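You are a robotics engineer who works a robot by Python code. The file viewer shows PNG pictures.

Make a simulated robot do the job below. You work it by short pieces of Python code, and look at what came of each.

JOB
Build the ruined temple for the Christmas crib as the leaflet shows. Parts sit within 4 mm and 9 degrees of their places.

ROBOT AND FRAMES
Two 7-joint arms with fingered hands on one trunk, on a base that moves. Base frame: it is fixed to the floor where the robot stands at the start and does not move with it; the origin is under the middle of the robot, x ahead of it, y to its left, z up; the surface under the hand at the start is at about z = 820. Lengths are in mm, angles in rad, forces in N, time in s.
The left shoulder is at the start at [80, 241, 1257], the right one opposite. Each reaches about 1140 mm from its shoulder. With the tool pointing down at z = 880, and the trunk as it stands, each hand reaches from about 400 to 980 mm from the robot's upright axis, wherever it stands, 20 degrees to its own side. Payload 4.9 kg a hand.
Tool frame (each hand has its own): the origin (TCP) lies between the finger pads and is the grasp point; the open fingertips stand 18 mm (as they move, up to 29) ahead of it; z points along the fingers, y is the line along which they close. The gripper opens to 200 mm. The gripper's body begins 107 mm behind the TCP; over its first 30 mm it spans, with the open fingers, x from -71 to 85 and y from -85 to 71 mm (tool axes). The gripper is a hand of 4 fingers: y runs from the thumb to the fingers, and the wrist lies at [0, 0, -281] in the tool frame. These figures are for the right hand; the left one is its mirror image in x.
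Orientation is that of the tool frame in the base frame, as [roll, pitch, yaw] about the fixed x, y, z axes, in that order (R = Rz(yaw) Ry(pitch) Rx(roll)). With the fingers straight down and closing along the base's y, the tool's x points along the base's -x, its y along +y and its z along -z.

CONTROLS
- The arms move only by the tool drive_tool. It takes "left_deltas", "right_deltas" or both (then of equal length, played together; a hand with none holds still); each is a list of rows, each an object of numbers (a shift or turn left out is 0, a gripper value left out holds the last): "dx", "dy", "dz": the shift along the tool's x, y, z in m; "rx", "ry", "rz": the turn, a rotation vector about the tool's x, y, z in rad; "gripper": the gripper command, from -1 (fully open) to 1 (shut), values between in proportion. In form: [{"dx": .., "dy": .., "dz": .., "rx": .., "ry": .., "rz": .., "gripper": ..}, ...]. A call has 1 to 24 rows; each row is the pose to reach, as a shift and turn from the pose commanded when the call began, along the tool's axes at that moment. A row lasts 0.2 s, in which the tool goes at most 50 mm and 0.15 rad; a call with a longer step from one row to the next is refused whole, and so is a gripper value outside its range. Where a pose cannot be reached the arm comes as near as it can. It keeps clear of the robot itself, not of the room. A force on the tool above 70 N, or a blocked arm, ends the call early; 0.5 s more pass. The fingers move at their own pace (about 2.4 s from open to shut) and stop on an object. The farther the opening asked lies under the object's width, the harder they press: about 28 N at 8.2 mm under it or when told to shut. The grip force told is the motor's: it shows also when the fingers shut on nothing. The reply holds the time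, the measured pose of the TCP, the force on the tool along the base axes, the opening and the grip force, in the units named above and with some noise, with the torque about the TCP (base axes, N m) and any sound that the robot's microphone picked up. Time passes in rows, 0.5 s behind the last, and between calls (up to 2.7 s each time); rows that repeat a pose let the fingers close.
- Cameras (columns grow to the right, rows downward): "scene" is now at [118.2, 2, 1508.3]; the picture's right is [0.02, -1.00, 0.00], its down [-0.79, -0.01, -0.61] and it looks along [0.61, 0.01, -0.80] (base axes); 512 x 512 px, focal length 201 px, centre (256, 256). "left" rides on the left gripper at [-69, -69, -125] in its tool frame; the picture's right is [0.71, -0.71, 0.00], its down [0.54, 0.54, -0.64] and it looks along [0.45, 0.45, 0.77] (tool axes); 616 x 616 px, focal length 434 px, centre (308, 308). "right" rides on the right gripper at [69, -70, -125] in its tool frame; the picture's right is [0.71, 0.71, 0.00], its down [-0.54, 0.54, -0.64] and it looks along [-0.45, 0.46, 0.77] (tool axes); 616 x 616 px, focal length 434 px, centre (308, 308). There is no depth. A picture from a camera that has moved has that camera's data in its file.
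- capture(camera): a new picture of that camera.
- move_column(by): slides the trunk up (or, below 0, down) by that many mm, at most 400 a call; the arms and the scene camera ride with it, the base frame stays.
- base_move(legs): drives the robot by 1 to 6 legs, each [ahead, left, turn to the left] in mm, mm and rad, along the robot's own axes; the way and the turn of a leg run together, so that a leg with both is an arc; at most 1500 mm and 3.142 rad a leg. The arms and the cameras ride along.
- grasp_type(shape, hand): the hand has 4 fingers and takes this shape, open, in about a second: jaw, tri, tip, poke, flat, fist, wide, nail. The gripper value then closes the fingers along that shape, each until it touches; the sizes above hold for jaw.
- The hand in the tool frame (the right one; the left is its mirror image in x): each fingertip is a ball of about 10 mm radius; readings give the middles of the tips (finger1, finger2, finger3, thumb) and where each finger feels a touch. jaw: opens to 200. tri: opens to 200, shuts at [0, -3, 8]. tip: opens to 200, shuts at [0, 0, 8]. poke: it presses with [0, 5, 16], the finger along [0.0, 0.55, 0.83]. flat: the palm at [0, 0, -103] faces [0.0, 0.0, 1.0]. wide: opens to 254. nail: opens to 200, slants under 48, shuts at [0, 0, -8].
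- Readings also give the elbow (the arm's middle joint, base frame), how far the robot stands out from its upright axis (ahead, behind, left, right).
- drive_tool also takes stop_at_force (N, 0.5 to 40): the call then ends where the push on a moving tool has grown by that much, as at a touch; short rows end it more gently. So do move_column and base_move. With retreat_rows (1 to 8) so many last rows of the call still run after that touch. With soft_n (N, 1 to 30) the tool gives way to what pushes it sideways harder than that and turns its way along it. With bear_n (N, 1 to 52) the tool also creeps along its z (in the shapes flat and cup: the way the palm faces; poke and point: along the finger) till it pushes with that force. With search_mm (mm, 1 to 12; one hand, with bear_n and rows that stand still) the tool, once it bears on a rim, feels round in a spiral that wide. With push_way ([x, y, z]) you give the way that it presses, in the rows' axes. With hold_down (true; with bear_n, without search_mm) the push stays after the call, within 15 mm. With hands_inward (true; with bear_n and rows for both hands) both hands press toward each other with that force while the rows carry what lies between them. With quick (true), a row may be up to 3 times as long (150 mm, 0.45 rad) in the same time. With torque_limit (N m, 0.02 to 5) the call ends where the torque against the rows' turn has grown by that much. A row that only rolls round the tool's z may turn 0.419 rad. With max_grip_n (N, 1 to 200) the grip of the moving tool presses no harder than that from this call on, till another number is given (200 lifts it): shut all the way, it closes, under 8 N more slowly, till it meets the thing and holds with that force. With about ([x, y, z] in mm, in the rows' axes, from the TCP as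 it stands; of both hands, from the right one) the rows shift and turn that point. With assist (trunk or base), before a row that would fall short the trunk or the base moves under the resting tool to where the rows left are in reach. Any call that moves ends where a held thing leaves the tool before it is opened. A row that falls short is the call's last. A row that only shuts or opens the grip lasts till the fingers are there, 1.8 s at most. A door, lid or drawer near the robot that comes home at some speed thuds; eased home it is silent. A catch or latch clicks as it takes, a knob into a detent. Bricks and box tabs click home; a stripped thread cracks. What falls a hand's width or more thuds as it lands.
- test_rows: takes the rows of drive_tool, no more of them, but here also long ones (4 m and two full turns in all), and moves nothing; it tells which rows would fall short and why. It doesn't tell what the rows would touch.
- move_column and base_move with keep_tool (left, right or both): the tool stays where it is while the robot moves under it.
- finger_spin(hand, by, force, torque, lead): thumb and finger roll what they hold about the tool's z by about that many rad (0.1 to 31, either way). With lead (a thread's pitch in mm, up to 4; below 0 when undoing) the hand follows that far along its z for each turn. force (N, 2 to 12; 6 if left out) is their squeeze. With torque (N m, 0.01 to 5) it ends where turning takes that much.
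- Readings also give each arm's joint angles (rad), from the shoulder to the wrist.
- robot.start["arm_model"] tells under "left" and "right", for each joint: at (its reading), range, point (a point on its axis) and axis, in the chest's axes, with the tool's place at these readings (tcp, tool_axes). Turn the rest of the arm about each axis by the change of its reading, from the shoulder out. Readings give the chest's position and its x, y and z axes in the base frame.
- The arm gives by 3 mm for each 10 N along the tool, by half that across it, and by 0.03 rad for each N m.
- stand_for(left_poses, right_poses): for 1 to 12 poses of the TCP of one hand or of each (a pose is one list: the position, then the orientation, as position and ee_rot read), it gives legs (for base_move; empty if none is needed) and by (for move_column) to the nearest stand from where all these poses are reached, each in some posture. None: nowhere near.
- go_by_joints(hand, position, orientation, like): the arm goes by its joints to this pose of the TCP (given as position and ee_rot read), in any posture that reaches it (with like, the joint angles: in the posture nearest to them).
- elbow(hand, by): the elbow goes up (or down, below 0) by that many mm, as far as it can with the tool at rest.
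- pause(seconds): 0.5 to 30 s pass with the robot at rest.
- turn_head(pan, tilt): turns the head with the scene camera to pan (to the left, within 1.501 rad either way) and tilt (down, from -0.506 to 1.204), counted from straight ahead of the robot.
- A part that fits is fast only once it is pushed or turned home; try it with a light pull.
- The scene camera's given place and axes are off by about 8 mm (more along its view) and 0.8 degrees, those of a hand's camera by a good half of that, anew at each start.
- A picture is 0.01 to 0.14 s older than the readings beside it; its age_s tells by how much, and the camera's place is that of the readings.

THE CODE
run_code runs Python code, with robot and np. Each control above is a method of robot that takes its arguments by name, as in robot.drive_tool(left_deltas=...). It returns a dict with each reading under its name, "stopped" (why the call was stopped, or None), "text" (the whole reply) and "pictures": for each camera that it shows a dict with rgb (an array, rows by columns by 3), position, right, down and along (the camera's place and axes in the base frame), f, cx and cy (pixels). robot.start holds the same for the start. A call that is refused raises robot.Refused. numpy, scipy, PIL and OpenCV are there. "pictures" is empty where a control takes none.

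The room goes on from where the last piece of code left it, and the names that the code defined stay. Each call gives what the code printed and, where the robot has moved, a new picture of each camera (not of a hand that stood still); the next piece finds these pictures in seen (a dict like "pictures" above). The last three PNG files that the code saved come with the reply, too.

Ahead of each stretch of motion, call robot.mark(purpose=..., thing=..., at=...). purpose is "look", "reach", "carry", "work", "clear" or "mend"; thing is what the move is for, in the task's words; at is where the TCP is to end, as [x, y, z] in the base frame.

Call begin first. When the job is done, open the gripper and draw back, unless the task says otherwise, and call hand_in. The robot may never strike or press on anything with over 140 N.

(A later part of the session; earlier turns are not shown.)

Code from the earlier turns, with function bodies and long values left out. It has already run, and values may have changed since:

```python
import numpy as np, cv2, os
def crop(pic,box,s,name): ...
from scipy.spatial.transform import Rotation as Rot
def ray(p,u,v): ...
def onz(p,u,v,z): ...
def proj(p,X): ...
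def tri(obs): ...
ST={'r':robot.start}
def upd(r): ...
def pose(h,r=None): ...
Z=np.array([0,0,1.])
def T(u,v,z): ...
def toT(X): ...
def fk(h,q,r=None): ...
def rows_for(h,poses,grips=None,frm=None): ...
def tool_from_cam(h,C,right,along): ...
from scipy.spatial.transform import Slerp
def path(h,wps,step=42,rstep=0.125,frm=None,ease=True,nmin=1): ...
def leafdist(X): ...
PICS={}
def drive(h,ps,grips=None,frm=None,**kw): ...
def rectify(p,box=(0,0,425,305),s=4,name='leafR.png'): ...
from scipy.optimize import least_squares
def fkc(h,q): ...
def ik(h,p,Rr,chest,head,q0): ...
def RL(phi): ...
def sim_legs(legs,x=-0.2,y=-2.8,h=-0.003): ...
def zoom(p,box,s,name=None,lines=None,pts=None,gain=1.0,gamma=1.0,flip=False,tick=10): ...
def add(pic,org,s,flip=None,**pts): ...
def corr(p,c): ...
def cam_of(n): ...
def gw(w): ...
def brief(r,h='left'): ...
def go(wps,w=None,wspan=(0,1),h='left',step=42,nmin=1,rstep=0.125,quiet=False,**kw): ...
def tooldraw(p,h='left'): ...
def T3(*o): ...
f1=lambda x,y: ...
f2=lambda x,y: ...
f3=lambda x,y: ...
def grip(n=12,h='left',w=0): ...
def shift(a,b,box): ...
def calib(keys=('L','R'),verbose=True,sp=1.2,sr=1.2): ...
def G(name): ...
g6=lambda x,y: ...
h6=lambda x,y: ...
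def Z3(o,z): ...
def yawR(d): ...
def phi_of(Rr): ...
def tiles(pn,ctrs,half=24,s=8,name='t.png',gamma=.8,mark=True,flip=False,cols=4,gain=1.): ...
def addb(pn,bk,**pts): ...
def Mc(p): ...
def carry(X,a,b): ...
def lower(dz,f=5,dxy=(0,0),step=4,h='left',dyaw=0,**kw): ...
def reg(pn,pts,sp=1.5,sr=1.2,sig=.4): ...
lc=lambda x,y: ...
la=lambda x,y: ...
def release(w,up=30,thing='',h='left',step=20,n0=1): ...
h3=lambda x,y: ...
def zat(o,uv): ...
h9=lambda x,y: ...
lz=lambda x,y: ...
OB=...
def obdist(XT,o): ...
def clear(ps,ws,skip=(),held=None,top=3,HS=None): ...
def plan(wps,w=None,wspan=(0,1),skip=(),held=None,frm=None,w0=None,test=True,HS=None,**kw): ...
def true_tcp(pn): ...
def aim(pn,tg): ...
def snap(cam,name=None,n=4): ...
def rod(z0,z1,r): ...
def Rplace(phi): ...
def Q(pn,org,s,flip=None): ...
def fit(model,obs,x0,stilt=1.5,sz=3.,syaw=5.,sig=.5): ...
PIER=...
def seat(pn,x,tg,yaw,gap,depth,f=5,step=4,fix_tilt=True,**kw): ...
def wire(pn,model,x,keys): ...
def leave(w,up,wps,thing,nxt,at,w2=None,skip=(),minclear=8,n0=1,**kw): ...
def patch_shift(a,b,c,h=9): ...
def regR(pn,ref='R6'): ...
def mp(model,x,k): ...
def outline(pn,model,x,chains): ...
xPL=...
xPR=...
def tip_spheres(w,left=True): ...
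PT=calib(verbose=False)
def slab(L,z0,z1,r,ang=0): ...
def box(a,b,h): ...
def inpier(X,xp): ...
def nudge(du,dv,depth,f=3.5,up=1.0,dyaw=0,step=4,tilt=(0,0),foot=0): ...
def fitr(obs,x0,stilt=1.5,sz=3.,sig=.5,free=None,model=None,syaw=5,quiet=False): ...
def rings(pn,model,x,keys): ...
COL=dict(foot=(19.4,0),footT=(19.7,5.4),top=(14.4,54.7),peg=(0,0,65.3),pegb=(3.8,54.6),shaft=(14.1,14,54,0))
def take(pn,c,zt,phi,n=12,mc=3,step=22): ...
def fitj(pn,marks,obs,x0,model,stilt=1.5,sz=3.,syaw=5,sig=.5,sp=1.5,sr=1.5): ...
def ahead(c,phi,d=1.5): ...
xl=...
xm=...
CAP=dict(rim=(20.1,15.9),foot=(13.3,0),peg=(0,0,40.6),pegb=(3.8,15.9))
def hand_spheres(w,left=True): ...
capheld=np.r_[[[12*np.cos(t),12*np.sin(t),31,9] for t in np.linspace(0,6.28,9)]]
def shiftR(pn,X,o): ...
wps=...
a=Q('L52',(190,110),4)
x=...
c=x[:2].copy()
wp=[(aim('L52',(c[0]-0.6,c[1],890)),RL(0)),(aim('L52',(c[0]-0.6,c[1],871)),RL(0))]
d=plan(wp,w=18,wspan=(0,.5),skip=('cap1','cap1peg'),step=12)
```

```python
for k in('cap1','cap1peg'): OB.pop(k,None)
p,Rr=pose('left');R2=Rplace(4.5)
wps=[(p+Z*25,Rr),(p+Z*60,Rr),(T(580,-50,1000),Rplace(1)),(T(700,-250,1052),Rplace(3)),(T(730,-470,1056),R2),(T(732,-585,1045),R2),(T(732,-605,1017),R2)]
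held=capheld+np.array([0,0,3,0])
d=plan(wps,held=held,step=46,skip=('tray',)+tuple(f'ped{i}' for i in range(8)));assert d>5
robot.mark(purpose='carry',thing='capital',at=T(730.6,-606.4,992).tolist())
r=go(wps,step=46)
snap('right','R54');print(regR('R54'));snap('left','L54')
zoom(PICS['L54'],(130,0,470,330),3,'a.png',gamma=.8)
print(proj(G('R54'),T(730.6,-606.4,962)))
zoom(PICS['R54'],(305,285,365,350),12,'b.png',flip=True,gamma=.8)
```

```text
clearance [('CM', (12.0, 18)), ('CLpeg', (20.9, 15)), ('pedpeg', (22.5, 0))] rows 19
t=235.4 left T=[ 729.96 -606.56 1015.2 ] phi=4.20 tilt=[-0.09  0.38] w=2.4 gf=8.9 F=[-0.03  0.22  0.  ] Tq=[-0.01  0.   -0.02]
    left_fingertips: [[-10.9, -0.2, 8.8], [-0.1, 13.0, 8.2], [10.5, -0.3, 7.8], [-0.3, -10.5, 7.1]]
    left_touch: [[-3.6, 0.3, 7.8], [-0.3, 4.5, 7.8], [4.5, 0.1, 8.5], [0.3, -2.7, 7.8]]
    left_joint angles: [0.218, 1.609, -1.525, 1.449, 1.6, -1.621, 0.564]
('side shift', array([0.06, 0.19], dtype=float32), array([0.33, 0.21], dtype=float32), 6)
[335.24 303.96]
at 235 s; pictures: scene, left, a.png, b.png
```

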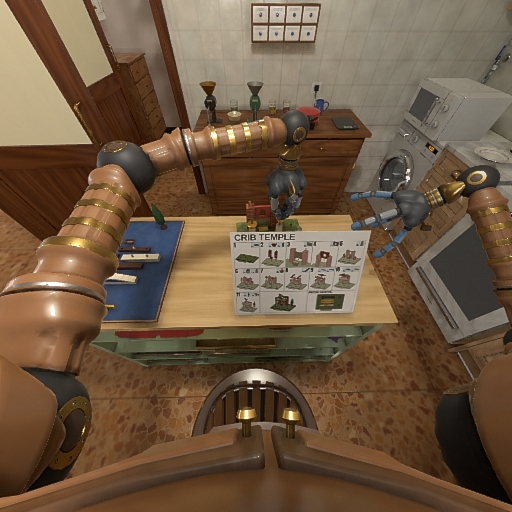

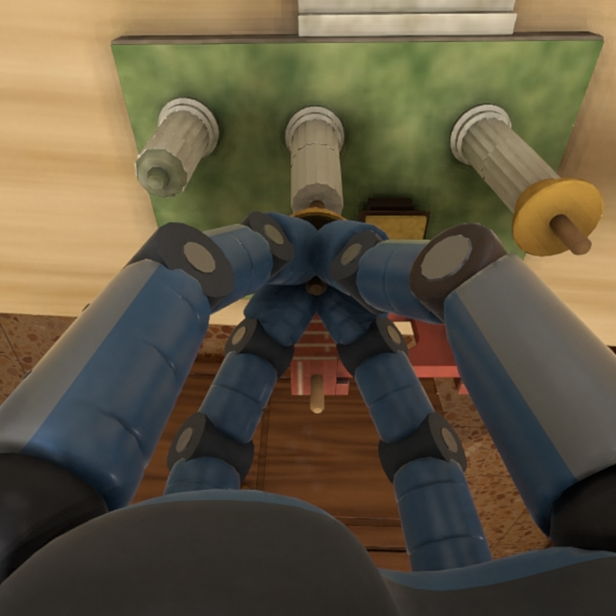

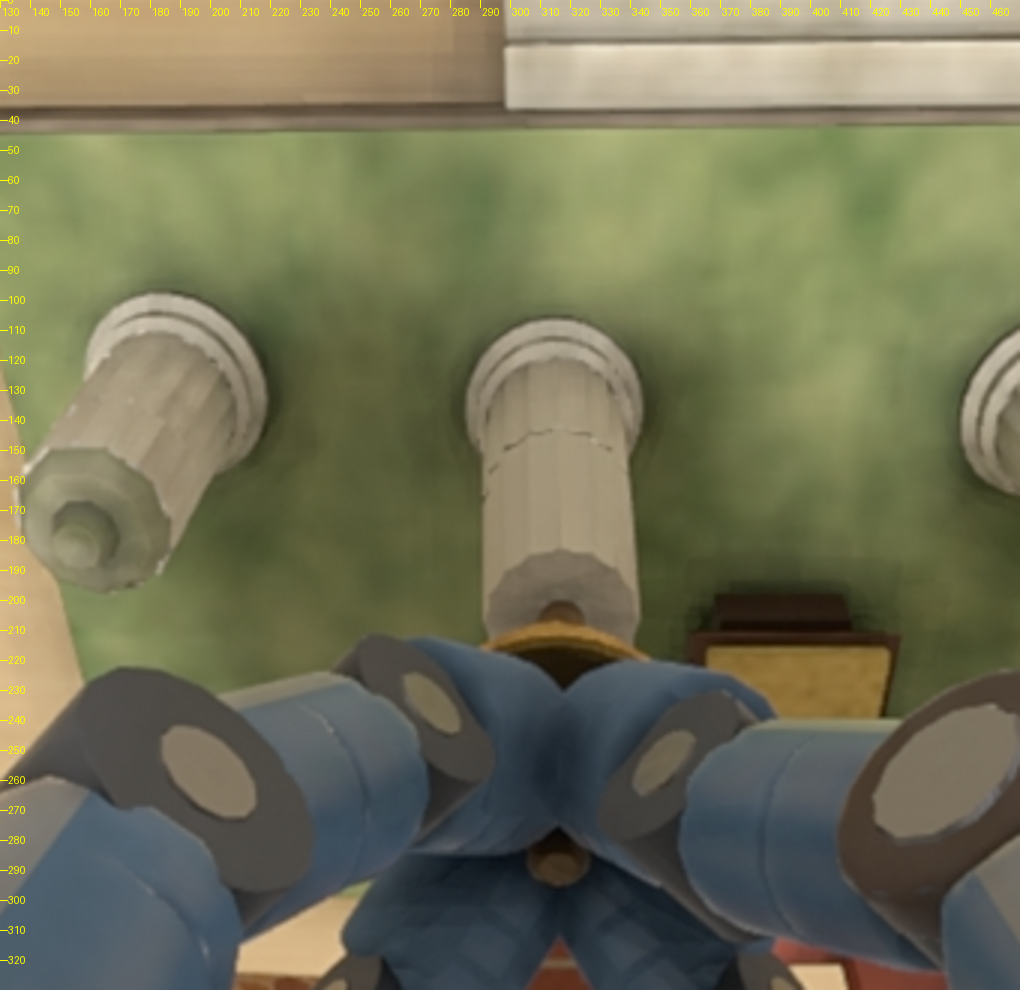

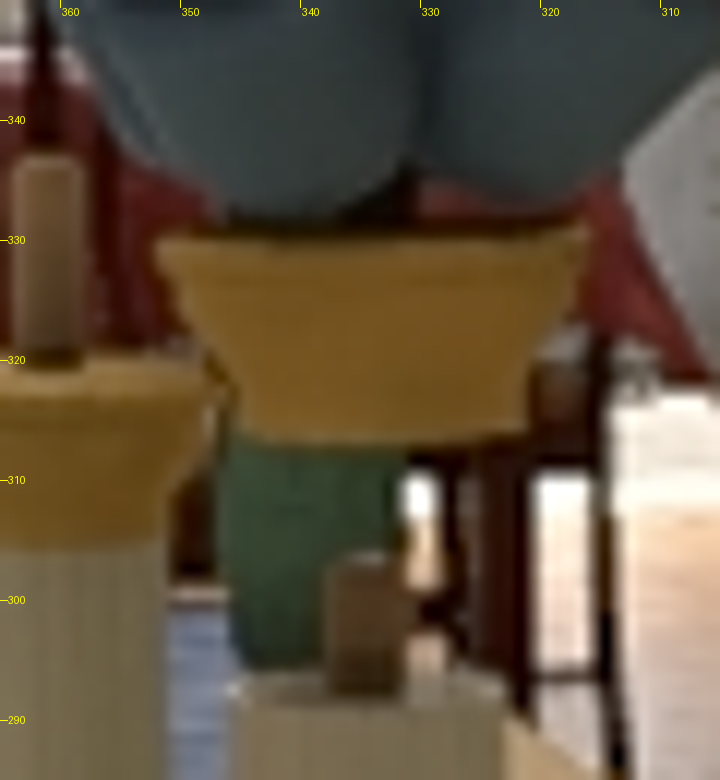

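```python
x=np.array([xm[0]+1.1,xm[1]-0.6,972.5,0,0,0])
r=seat('L54',x,xm,None,x[2]-964,18,f=4,fix_tilt=False)
snap('right','R55');print(regR('R55'));snap('left','L55')
zoom(PICS['R55'],(305,265,385,350),10,'b.png',flip=True,gamma=.8)
```

```text
shift [-1.1  0.6  0. ] z start 1015.2
STOPPED: stopped in row 8 (left hand): the force on the tool changed by as much as was asked; the commanded pose now lies on the row's line, as far along as the tool got
t=237.8 left T=[ 730.63 -606.15  989.7 ] phi=4.20 tilt=[-0.09  0.38] w=2.0 gf=9.4 F=[ 0.06 -1.08  0.6 ] Tq=[ 0.05 -0.03 -0.01]
    left_fingertips: [[-10.9, -0.2, 8.8], [-0.1, 13.0, 8.2], [10.5, -0.3, 7.8], [-0.3, -10.5, 7.1]]
    left_touch: [[-3.8, -0.1, 8.1], [-0.2, 4.7, 8.4], [3.3, -0.2, 8.3], [0.2, -3.3, 8.6]]
    left_joint angles: [0.22, 1.576, -1.541, 1.452, 1.569, -1.604, 0.562]
    stopped in row 8 (left hand): the force on the tool changed by as much as was asked; the commanded pose now lies on the row's line, as far along as the tool got
sank 25.5 foot z ~ 947.0
('side shift', array([0.07, 0.24], dtype=float32), array([0.32, 0.22], dtype=float32), 6)
at 238 s; pictures: scene, left, b.png
```

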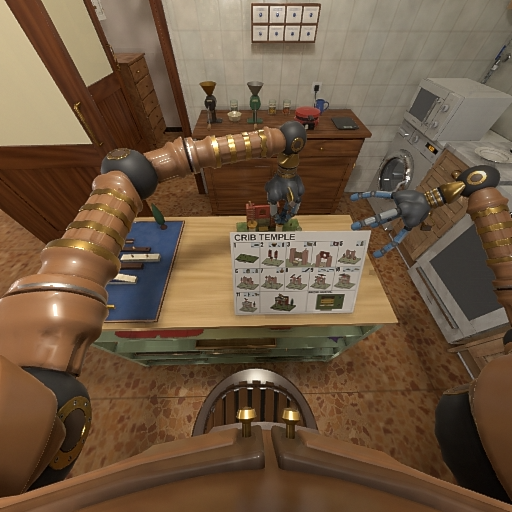

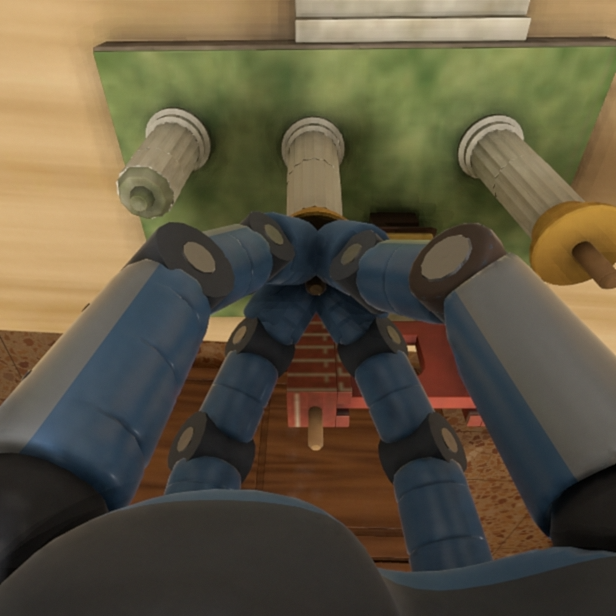

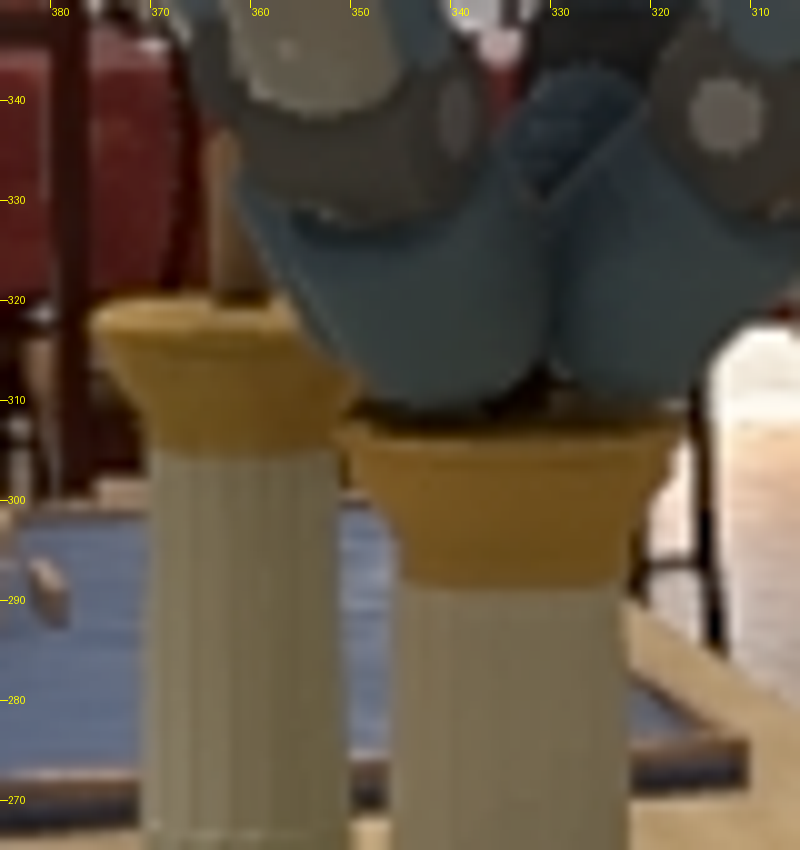

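```python
OB['CM']=(730.65,-606.4,20,20,0,844,966,1);OB['CMpeg']=(730.65,-606.4,4,4,0,966,991,1)
zoom(PICS['L52'],(120,360,540,500),2.6,'a.png',gamma=.7)
for n in PICS:
    if n[0]=='L':
        c=G(n);q=proj(c,T(690,80,840));dd=np.linalg.norm(c['position']-T(690,80,840));al=(T(690,80,840)-c['position'])@c['along']
        if al>0 and 0<q[0]<616 and 0<q[1]<616: print(n,q.round(),round(dd),toT(c['position']).round())
p,Rr=pose('left')
wps=[(T(730,-500,1045),RL(12)),(T(715,-300,1035),RL(35)),(T(680,60,960),RL(82)),(T(672,137,905),RL(89.5)),(T(672,139,880),RL(89.5))]
print(plan([(p+Z*20,Rr),(p+Z*40,Rr)]+wps,w=50,wspan=(.3,.8),w0=28,skip=('CM','CMpeg'),step=46))
```

```text
L1 [ 72. 213.] 554 [ 650. -263. 1273.]
L2 [464. 253.] 475 [ 584. -187. 1218.]
L10 [345. 414.] 485 [ 378. -154. 1130.]
L11 [355. 479.] 445 [ 379. -156. 1053.]
L25 [437. 120.] 256 [ 687.  -16. 1077.]
L26 [457. 153.] 210 [ 687.  -15. 1028.]
L36 [561. 382.] 395 [ 448. -137. 1064.]
L48 [443. 435.] 381 [ 388.  -28. 1046.]
L49 [576. 455.] 342 [395.   3. 996.]
L52 [374. 421.] 354 [ 404.   30. 1044.]
L53 [379. 473.] 331 [ 405.   30. 1001.]
clearance [('beam2', (22.7, 19)), ('back', (24.1, 19)), ('tray', (28.5, 19))] rows 20
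22.7
at 238 s; pictures: scene, a.png
```

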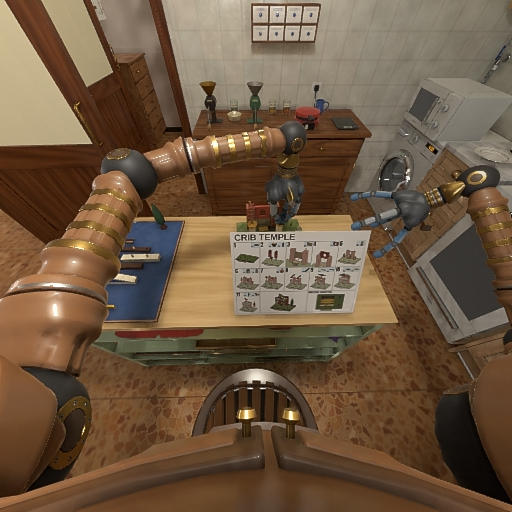

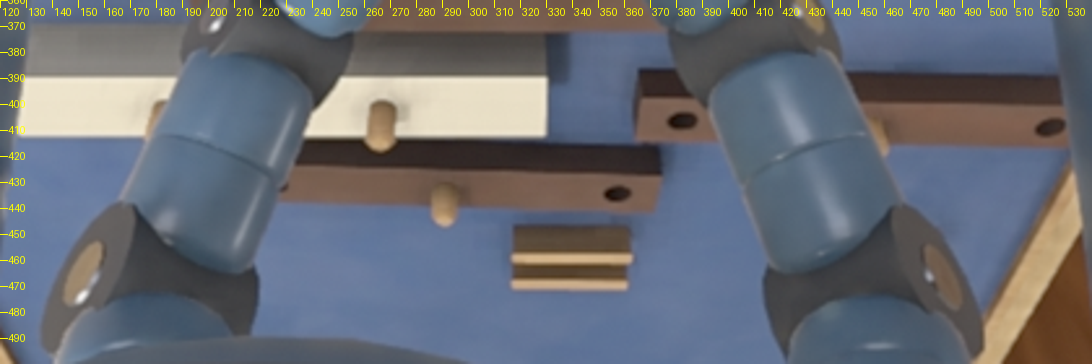

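```python
a=Q('L52',(120,360),2.6)
print(Z3(a(514,226),828.3),Z3(a(630,228),828.3),zat(a(513,254),Z3(a(514,226),828.3)),Z3(a(512,289),842))
print('beam1',Z3(a(660,146),828.3),zat(a(661,175),Z3(a(660,146),828.3)),Z3(a(661,175),840.3),Z3(a(655,211),840.3))
print('beam2',Z3(a(639,70),828.3),zat(a(641,96),Z3(a(639,70),828.3)),Z3(a(641,96),840.3),Z3(a(637,141),840.3))
print('arch',Z3(a(547,33),828.3),zat(a(547,77),Z3(a(547,33),828.3)),Z3(a(547,77),848.3),Z3(a(547,137),848.3))
r=leave(28,40,wps,'capital','side beam',(672,139,848),w2=50,skip=('CM','CMpeg'),step=46)
snap('left','L56')
zoom(PICS['L56'],(160,40,470,400),3,'a.png',gamma=.7)
```

```text
[745.33  36.59 828.3 ] [745.91  76.1  828.3 ] (np.float64(838.8), -0.4) [761.92  36.05 842.  ]
beam1 [699.8   81.84 828.3 ] (np.float64(838.9), -0.8) [697.92  80.69 840.3 ] [717.19  80.67 840.3 ]
beam2 [663.17  72.13 828.3 ] (np.float64(837.8), -0.3) [660.1   71.34 840.3 ] [681.02  71.96 840.3 ]
arch [647.3   44.63 828.3 ] (np.float64(844.2), -0.5) [642.36  43.88 848.3 ] [668.65  44.74 848.3 ]
clearance [('beam2', (22.7, 19)), ('back', (24.1, 19)), ('tray', (28.5, 19))] rows 20
t=244.7 left T=[669.51 140.57 876.4 ] phi=89.62 tilt=[ 0.15 -0.02] w=47.9 gf=0.1 F=[ 0.38 -0.13 -0.1 ] Tq=[-0.   -0.01  0.02]
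    left_fingertips: [[-34.4, -0.3, 7.8], [-0.4, 34.0, 7.5], [33.5, -0.2, 8.2], [0.0, -34.3, 7.8]]
    left_joint angles: [1.395, 1.435, -1.627, 1.503, 1.438, -1.503, 0.937]
at 245 s; pictures: scene, left, a.png
```

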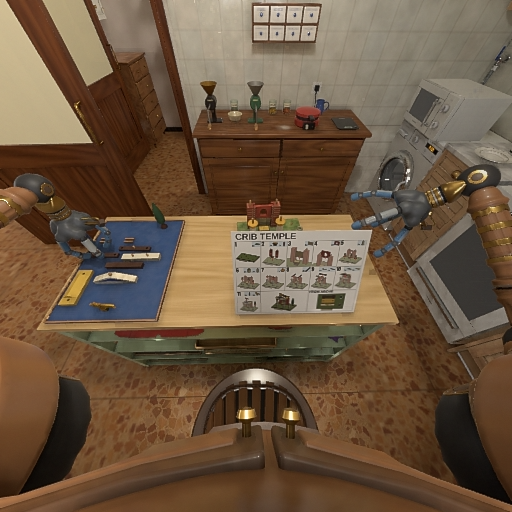

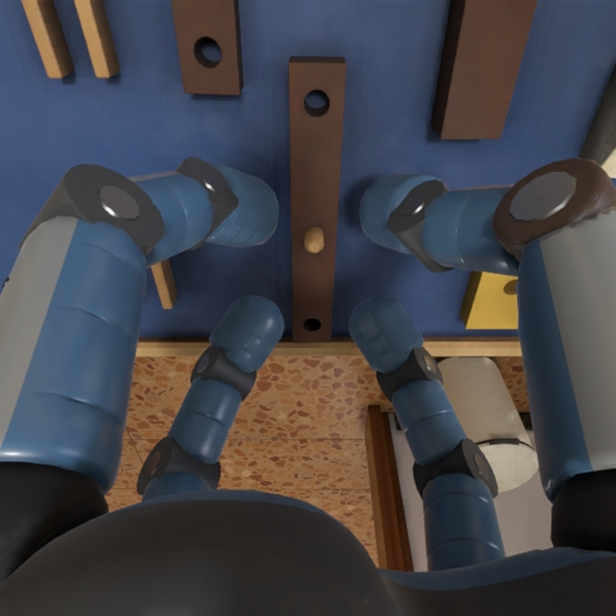

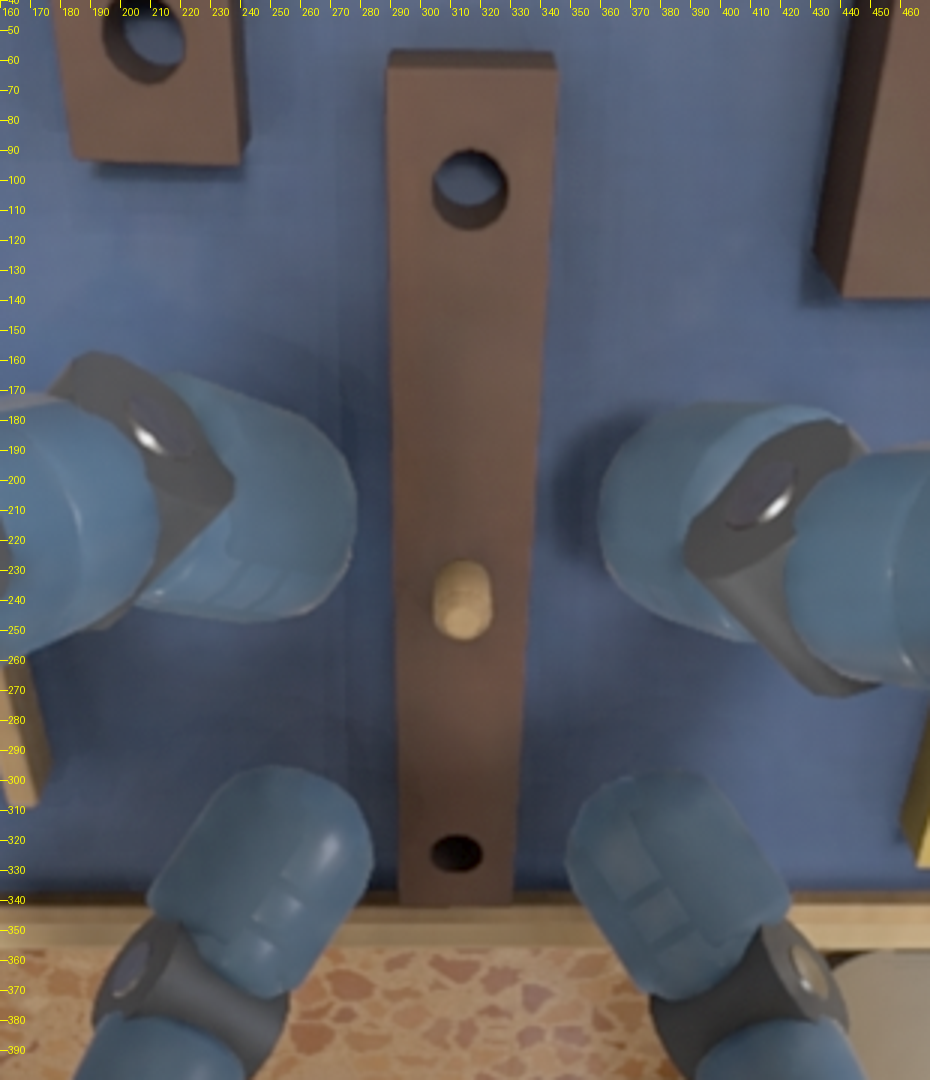

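```python
a=Q('L56',(160,40),3);b=Q('L52',(120,360),2.6)
def beammodel(A,B,H,S,P=12.):
    m=box(A,B,H);m.update(hN=(-S,0,H),hF=(S,0,H),peg=(0,0,H+P));return m
# local x along +v (N = end toward -v), local +y (L) = -u side
obs=[('bNR',a(391,50)),('bNL',a(554,52)),('tNR',a(386,67)),('tNL',a(557,69)),('tFR',a(399,905)),('tFL',a(512,906)),('hN',a(470.5,190)),('hF',a(456.5,854)),
     ('bNL',b(639,70)),('tNL',b(641,96)),('tNR',b(637,141)),('hN',b(682,121)),('hF',b(1050,127))]
def f(x):
    m=beammodel(*x[4:8]);res=[]
    for k,o in obs:
        X=np.array(mp(m,np.r_[x[:4],0,0],k))+(x[8:11] if o[0]=='L52' else 0)
        res+=list((proj(G(o[0]),T(*X))-o[1:])/.5)
    return np.r_[res,(x[2]-828.3)/1.,x[8:11]/1.5]
s=least_squares(f,[672,139,828.3,90,66,10,10,54,0,0,0]);print(s.x,np.sqrt(np.diag(np.linalg.inv(s.jac.T@s.jac))),(s.fun*.5).round(1))
print('hole dia',np.linalg.norm(Z3(a(432,188),s.x[2]+s.x[6])-Z3(a(509,189),s.x[2]+s.x[6])),'peg',np.linalg.norm(Z3(a(433,605),845)-Z3(a(493,605),845)))
print(true_tcp('L56'))
print('beam1 hole',Z3(('L56',208,52.5),838.5),'corners',Z3(a(76,160),838.5),Z3(a(240,165),838.5),'back',Z3(a(842,297),843),Z3(a(815,255),828.3),zat(a(842,297),Z3(a(815,255),828.3)))
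```

```text
[671.64 139.15 828.73  89.1   66.17   9.83  10.33  53.36   0.79  -1.29   0.77] [0.09 0.45 0.78 0.07 0.33 0.09 0.43 0.27 1.15 0.27 0.64] [-0.4  0.  -0.1  0.   0.   0.1  0.6  0.1  0.5  0.2 -0.5  0.3 -0.2 -0.4  0.  -0.5 -0.1 -0.1  0.5  0.8 -0.6 -0.4  0.3 -0.3  0.  -0.1  0.2  0.3 -0.4  0.3]
hole dia 9.248367050560557 peg 8.5815226592432
[670.79 139.82 876.79]
beam1 hole [707.71  69.81 838.5 ] corners [717.79  82.5  838.5 ] [698.27  83.14 838.5 ] back [624.98  97.41 843.  ] [625.29  96.85 828.3 ] (np.float64(844.4), -0.1)
at 245 s; pictures: none, as the robot has not moved
```

```python
BEAM=beammodel(66.1,9.85,10.2,53.3,12.);xb2=s.x[:4].copy()
def feel_down(pn,c,phi,z_fast,z_end,back=0.8,f=2.0,R_=None):
    R_=R_ or RL(phi);p,Rr=pose('left');q=aim(pn,(c[0],c[1],z_fast));n=max(2,int(np.ceil((p[2]-q[2])/5)));sl=Slerp([0,1],Rot.concatenate([Rr,R_]));ps=[]
    for i in range(1,n+1):
        a_=min(1,2*i/n);x=p+(q-p)*a_;x[2]=p[2]+(q[2]-p[2])*i/n;ps.append((x,sl(a_)))
    m=int(np.ceil((z_fast-z_end)/1.5));ps+=[(q-Z*(z_fast-z_end)*i/m,R_) for i in range(1,m+1)]
    ps.append((ps[-1][0]+Z*back,R_))
    r=drive('left',ps,stop_at_force=f,retreat_rows=1);brief(r);return r
z0=pose('left')[0][2]-true_tcp('L56')[2]
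r=feel_down('L56',xb2,89.1,853,844)
print('true z',pose('left')[0][2]-z0)
snap('left','L57')
```

```text
STOPPED: stopped in row 12 (left hand): the force on the tool changed by as much as was asked; the commanded pose now lies on the row's line, as far along as the tool got
t=247.5 left T=[670.2  138.54 847.1 ] phi=89.17 tilt=[ 0.06 -0.11] w=48.9 gf=0.1 F=[ 0.53 -0.6  -0.1 ] Tq=[-0.05 -0.02  0.01]
    left_fingertips: [[-35.1, -0.1, 8.3], [0.7, 34.5, 7.8], [33.5, -0.2, 8.2], [0.0, -34.3, 7.8]]
    left_joint angles: [1.388, 1.396, -1.644, 1.482, 1.403, -1.48, 0.92]
    stopped in row 12 (left hand): the force on the tool changed by as much as was asked; the commanded pose now lies on the row's line, as far along as the tool got
true z 847.4865705657418
at 248 s; pictures: scene, left
```

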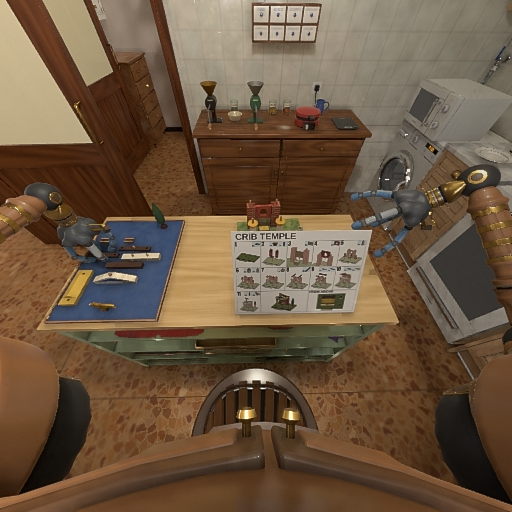

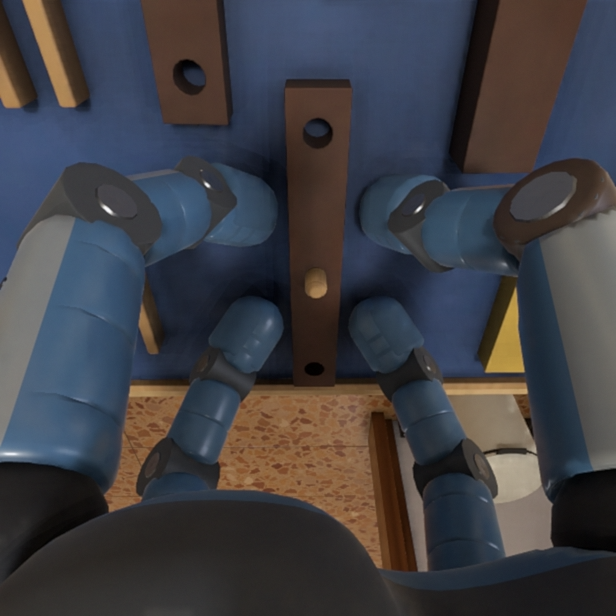

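```python
r=grip(10);ST['Rg']=pose('left')[1];ST['zg']=pose('left')[0][2]
snap('left','L58');zoom(PICS['L58'],(160,60,470,420),3,'a.png',gamma=.7)
```

```text
t=248.2 left T=[670.26 138.41 847.4 ] phi=89.17 tilt=[ 0.06 -0.11] w=30.8 gf=0.1 F=[ 0.25 -0.19  2.1 ] Tq=[-0.03 -0.04 -0.01]
    left_mean force: [-0.41, 0.02, 0.54]
    left_fingertips: [[-26.9, 0.0, 8.6], [0.2, 26.7, 8.9], [27.0, 0.2, 8.4], [0.1, -25.2, 9.1]]
    left_touch: [[-24.3, 0.1, 15.5], [6.4, 22.2, 11.8], [20.7, 6.6, 9.9], [-4.6, -20.9, 12.0]]
    left_joint angles: [1.388, 1.396, -1.644, 1.482, 1.403, -1.478, 0.92]
at 248 s; pictures: scene, left, a.png
```

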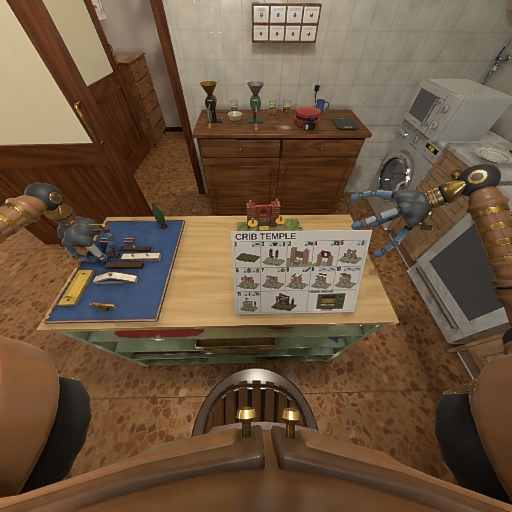

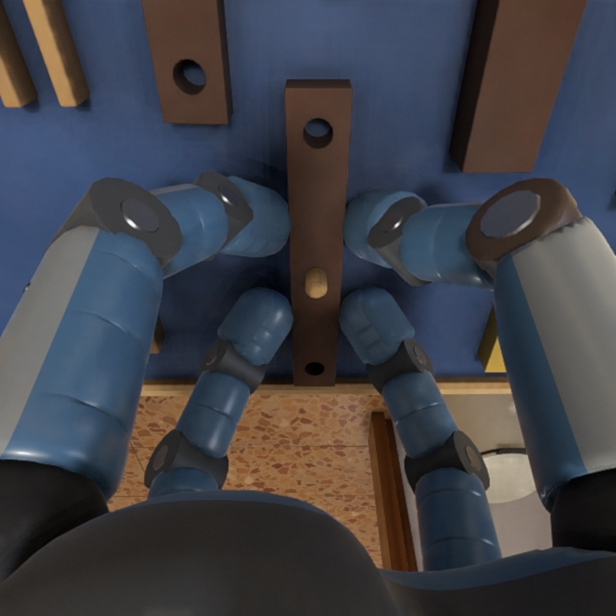

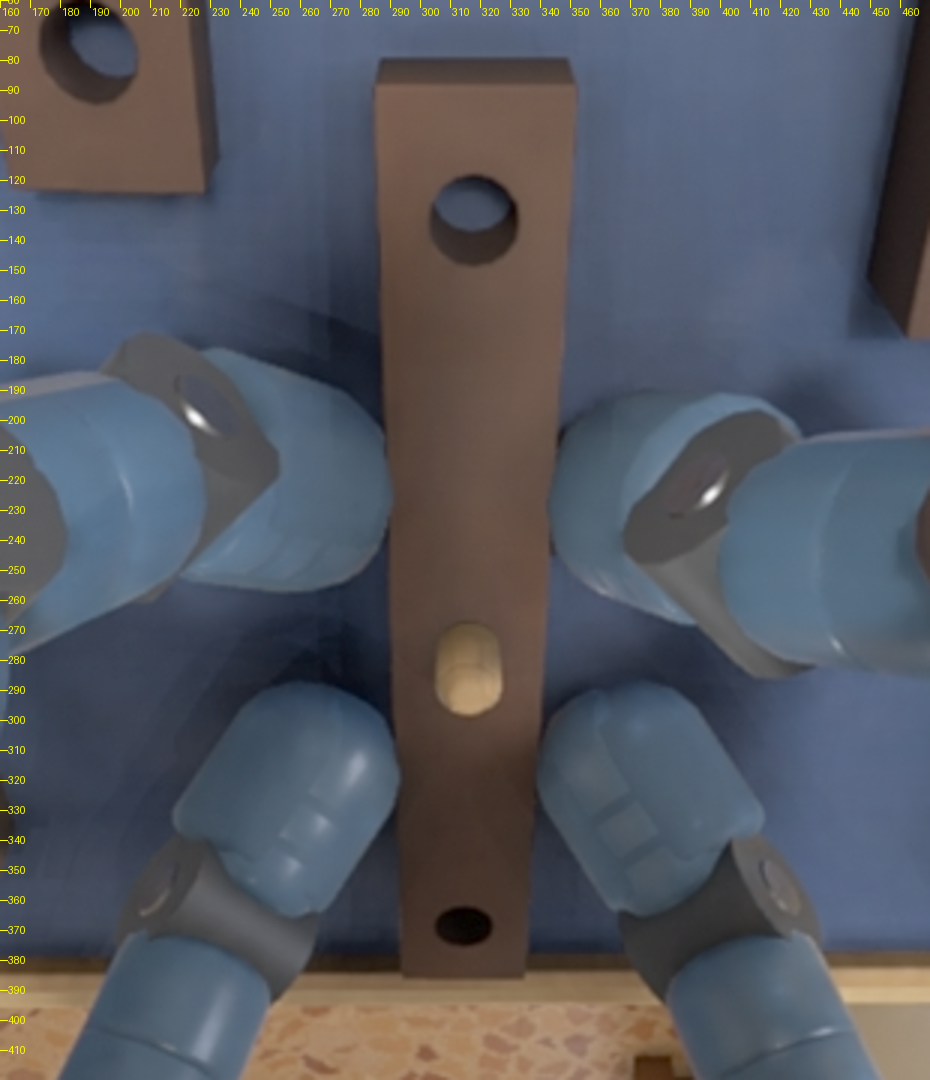

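```python
r=robot.capture(camera='left');print(r['text'][:1500])
```

```text
taken
at 248 s; pictures: none, as the robot has not moved
```

```python
r=upd(robot.pause(seconds=0.5));brief(r)
```

```text
t=248.7 left T=[670.23 138.63 846.7 ] phi=89.17 tilt=[ 0.06 -0.11] w=29.7 gf=9.6 F=[-1.04 -0.28 -0.7 ] Tq=[ 0.02  0.02 -0.06]
    left_mean force: [-0.23, 0.23, 1.59]
    left_fingertips: [[-22.8, 3.3, 6.7], [-2.2, 22.7, 7.4], [22.1, -1.9, 7.3], [0.1, -21.7, 7.4]]
    left_touch: [[-18.0, -2.0, 7.7], [2.3, 16.7, 6.6], [16.7, 3.4, 7.4], [-4.9, -15.9, 6.8]]
    left_joint angles: [1.388, 1.396, -1.646, 1.482, 1.403, -1.478, 0.92]
at 249 s; pictures: scene
```

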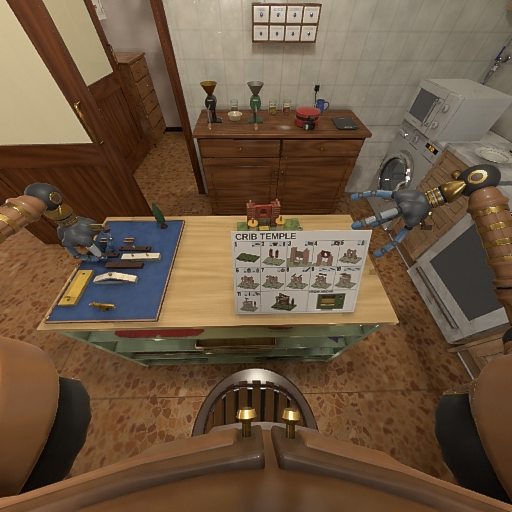

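```python
snap('left','L58')
OB.pop('beam2',None);OB['rest1']=(753.5,56,9,20,0,828,840,0);OB['rest2']=(753.5,160,9,20,0,828,840,0)
beamheld=np.array([[s_*np.cos(np.radians(45)),s_*np.sin(np.radians(45)),10,10] for s_ in np.linspace(-60,60,13)])
p,Rr=pose('left');R2=Rplace(4.6)
tgL=(np.array(xl[:2])+xPL[:2])/2;tgR=(np.array(xm[:2])+xPR[:2])/2
print(tgL,tgR,np.linalg.norm(xPL[:2]-xl[:2]),np.linalg.norm(xPR[:2]-xm[:2]))
first=[(p+Z*6,Rr),(p+Z*14,Rr),(p+Z*28,Rr)]
wps=[(p+Z*60+T(0,-8,0),Rplace(88)),(T(700,-60,1000),Rplace(62)),(T(755,-300,1040),Rplace(24)),(T(776,-465,1042),R2),(T(776.5,-491.5,1021),R2)]
d=plan(wps,held=beamheld,step=46,frm=first[-1],skip=('tray',));assert d>5
ps=first+path('left',wps,frm=first[-1],step=46)[0];print(len(ps),robot.test_rows(left_deltas=rows_for('left',ps))['text'][:200]);assert len(ps)<=24
robot.mark(purpose='carry',thing='side beam',at=T(*tgL,985).tolist())
r=drive('left',ps);brief(r)
snap('right','R59');print(regR('R59'));snap('left','L59')
zoom(PICS['L59'],(220,40,420,440),2.6,'a.png',gamma=.7)
zoom(PICS['R59'],(265,305,385,365),9,'b.png',flip=True,gamma=.7)
```

```text
[ 775.01 -492.6 ] [ 783.4  -601.79] 105.30324266515339 105.88634160860597
clearance [('PLpeg', (9.9, 16)), ('CLpeg', (10.1, 16)), ('PL', (34.9, 16))] rows 17
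20 every row is in reach
left fingertips at the last pose, as now bent (base frame): [[888.0, -240.0, 1015.0], [914.0, -228.0, 1014.0], [900.0, -196.0, 1014.0], [873.0, -209.0, 1015.0]]
t=254.1 left T=[ 777.52 -492.59 1023.6 ] phi=4.54 tilt=[-0.22 -0.03] w=29.2 gf=10.0 F=[ 0.03 -0.22 -0.3 ] Tq=[-0.02 -0.02  0.  ]
    left_fingertips: [[-21.1, 3.9, 6.3], [-3.0, 21.4, 5.6], [20.3, -2.2, 5.9], [0.4, -20.6, 6.8]]
    left_touch: [[-16.4, -0.9, 8.8], [2.5, 17.1, 6.1], [15.9, 3.2, 6.0], [-5.6, -16.3, 7.3]]
    left_joint angles: [0.403, 1.597, -1.489, 1.464, 1.588, -1.651, 0.4]
('side shift', array([-0.06,  0.18], dtype=float32), array([0.34, 0.15], dtype=float32), 6)
at 254 s; pictures: scene, left, a.png, b.png
```

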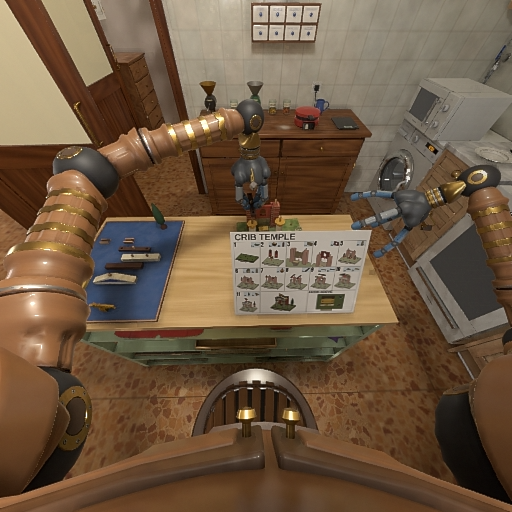

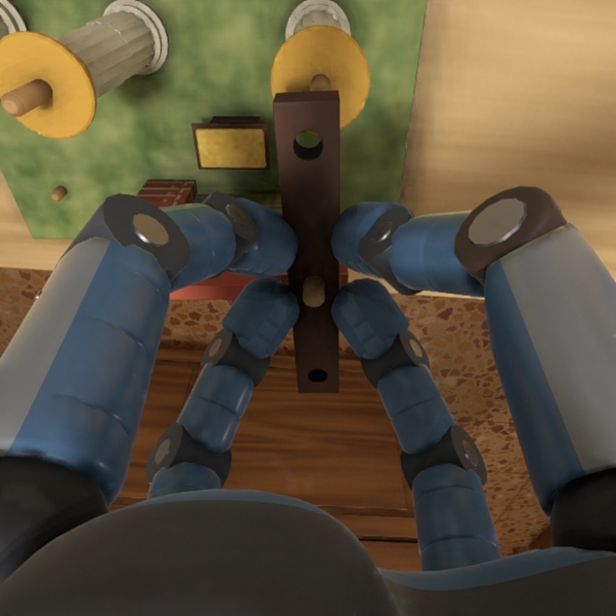

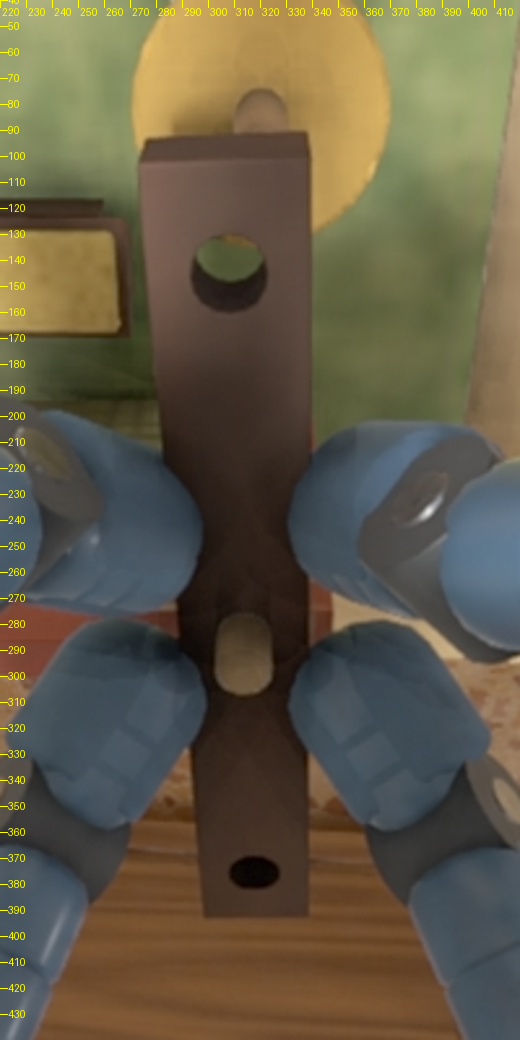

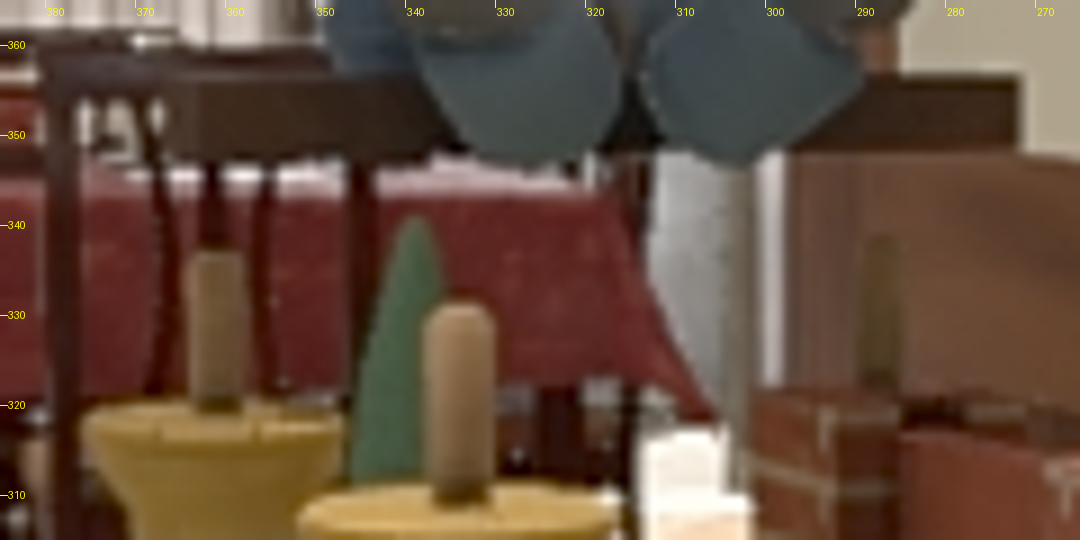

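```python
zoom(PICS['L59'],(0,0,400,260),3,'a.png',gamma=.7,tick=20)
zoom(PICS['L59'],(260,10,380,170),6,'c.png',gamma=.7)
zoom(PICS['L59'],(280,270,350,400),7,'b.png',gamma=.6)
```

```text
at 254 s; pictures: a.png, c.png, b.png
```

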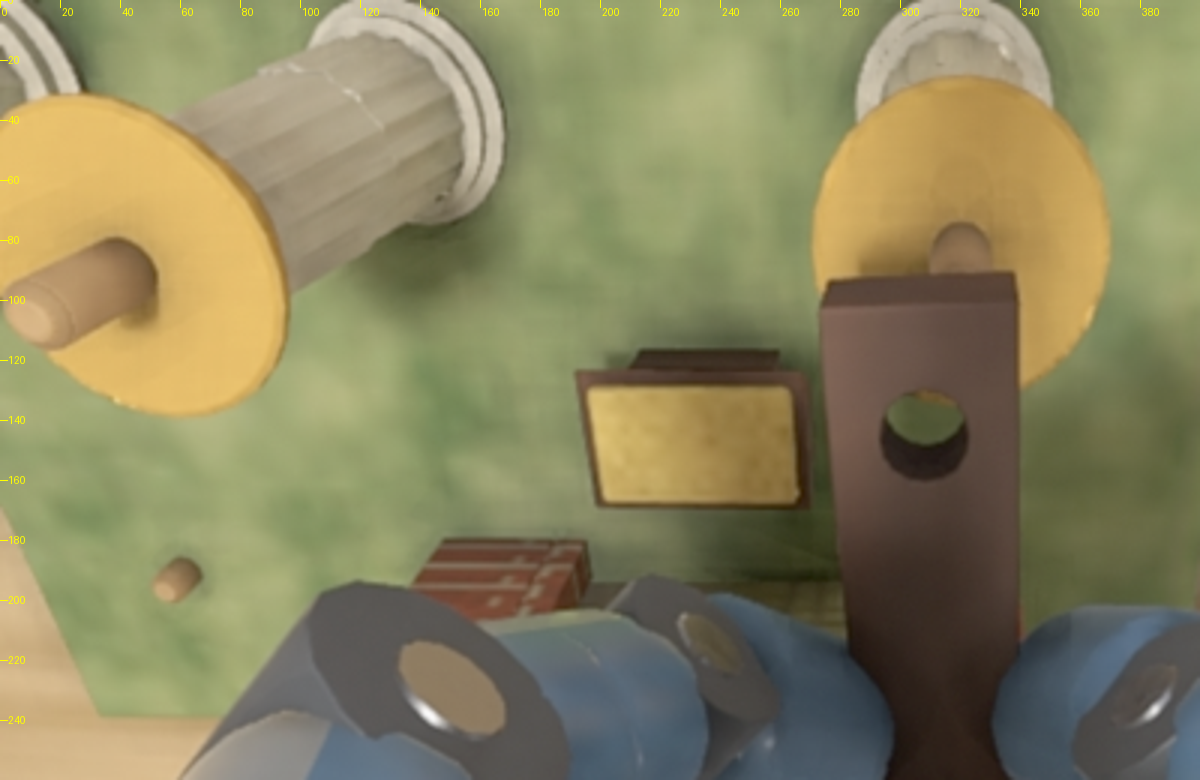

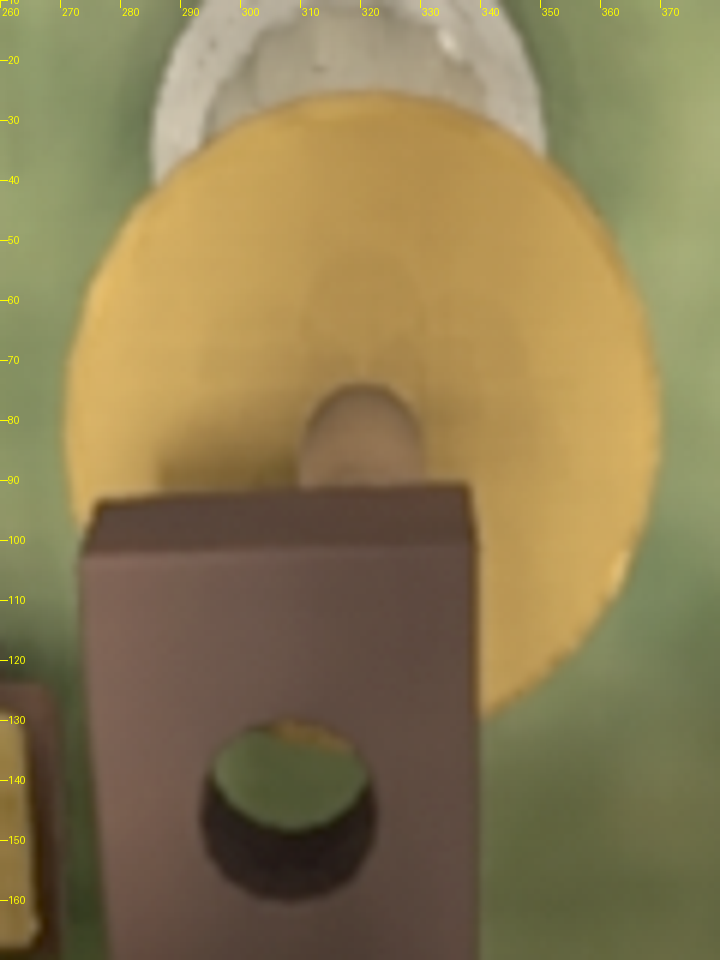

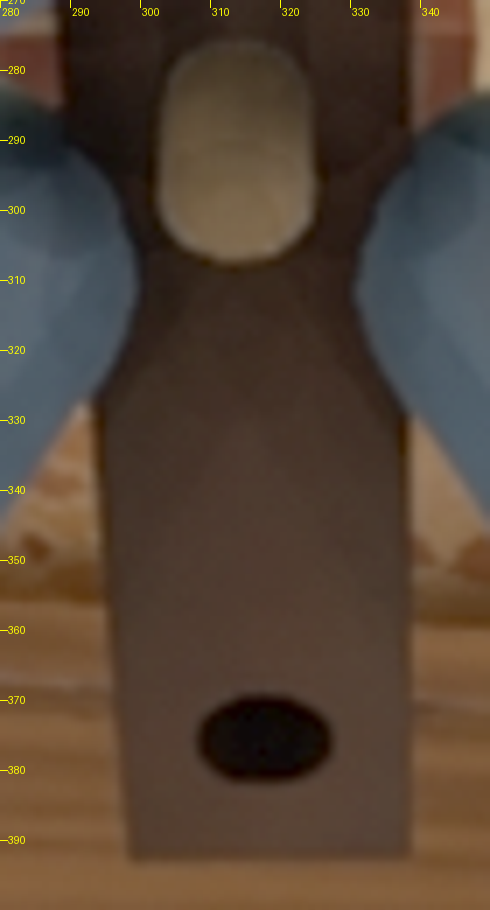

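```python
a=Q('L59',(0,0),3);c=Q('L59',(260,10),6);b=Q('L59',(280,270),7);e=Q('R59',(265,305),9,(1080,540))
PT.update(kL=np.array([xl[0],xl[1],990.4]),kM=np.array([xm[0],xm[1],990.4]),kPL=np.array([xPL[0],xPL[1],991.]),kPR=np.array([xPR[0],xPR[1],991.2]))
def shiftRs(pn,marks):
    D=np.array([np.array(o[1:])-proj(G(pn),T(*(PT[k] if isinstance(k,str) else k))) for k,o in marks]);d=D.mean(0)
    PICS[pn]['cx']=PICS[pn]['cx']+d[0];PICS[pn]['cy']=PICS[pn]['cy']+d[1];print('shift',d,'rest',(D-d).round(2).tolist())
shiftRs('R59',[('kL',e(218,249)),('kPL',e(881,235))])
print({k:np.round(mp(PIER,xPR,k),1) for k in('bNL','bNR','bLo','bRo')})
marks=[('kM',a(30,320)),((xm[0],xm[1],965.7),a(126,272)),('tr',a(168,589)),('BR',a(100,715)),((xl[0],xl[1],965.7),c(361.5,441)),((xl[0],xl[1],850),a(954,103))]
obs=[('bNR',c(97,500)),('bNL',c(469,484)),('tNR',c(81,555)),('tNL',c(479,543)),('hN',c(289,812)),('tFR',b(128,859)),('tFL',b(411,859)),('hF',b(265,739)),('tFR',e(1022,75)),('bFR',e(1022,151))]
x=fitj('L59',marks,obs,[777,-493,1005,7],BEAM,stilt=3)
print(true_tcp('L59'),'holes',np.round(mp(BEAM,x,'hN'),1),np.round(mp(BEAM,x,'hF'),1))
keys=['bNR','bFR','tFR','tNR','bNR','bNL','tNL','tNR']
zoom(PICS['R59'],(265,305,385,365),9,'b.png',flip=True,gamma=.5,lines=[wire('R59',BEAM,x,keys)],pts=[proj(G('R59'),T(*PT[k])) for k in('kL','kM','kPL')])
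capx=lambda xy:np.array([xy[0],xy[1],949.8,0,0,0])
zoom(PICS['L59'],(0,0,400,260),3,'a.png',gamma=.7,tick=20,lines=rings('L59',CAP,capx(xl),['rim','pegb'])+rings('L59',CAP,capx(xm),['rim','pegb'])+rings('L59',COL,xl,['footT'])+rings('L59',COL,xm,['footT']),pts=[proj(G('L59'),T(*mp(PIER,xPR,k))) for k in('bNL','bNR','bLo','bRo')])
```

```text
shift [0.1  0.44] rest [[0.3, 0.41], [-0.3, -0.41]]
{'bNL': array([ 821.6, -614.4,  844.8]), 'bNR': array([ 853.1, -611.9,  844.8]), 'bLo': array([ 819. , -578.7,  844.9]), 'bRo': array([ 850.1, -576.3,  844.9])}
fit [ 781.45 -494.84 1005.09    6.63   -0.3    -1.27] +- [0.25 0.24 0.48 0.1  0.3  0.62] 
 res [-0.2  0.5  0.7  0.7 -0.4 -0.  -0.  -0.6 -0.  -0.2  0.1  0.   0.  -0.2 -0.1 -0.7 -0.3  0.2 -0.2  1.3] marks [-1.6 -2.6  0.1 -4.1 -0.   1.7  1.3  1.   0.9  3.3 -0.1  4.4] dp [-1.5 -1.8  0.  -6.7 -2.7  5.5]
[ 776.47 -493.85 1021.8 ] holes [ 728.5 -501.2 1014.9] [ 834.3 -488.9 1015.7]
at 254 s; pictures: b.png, a.png
```

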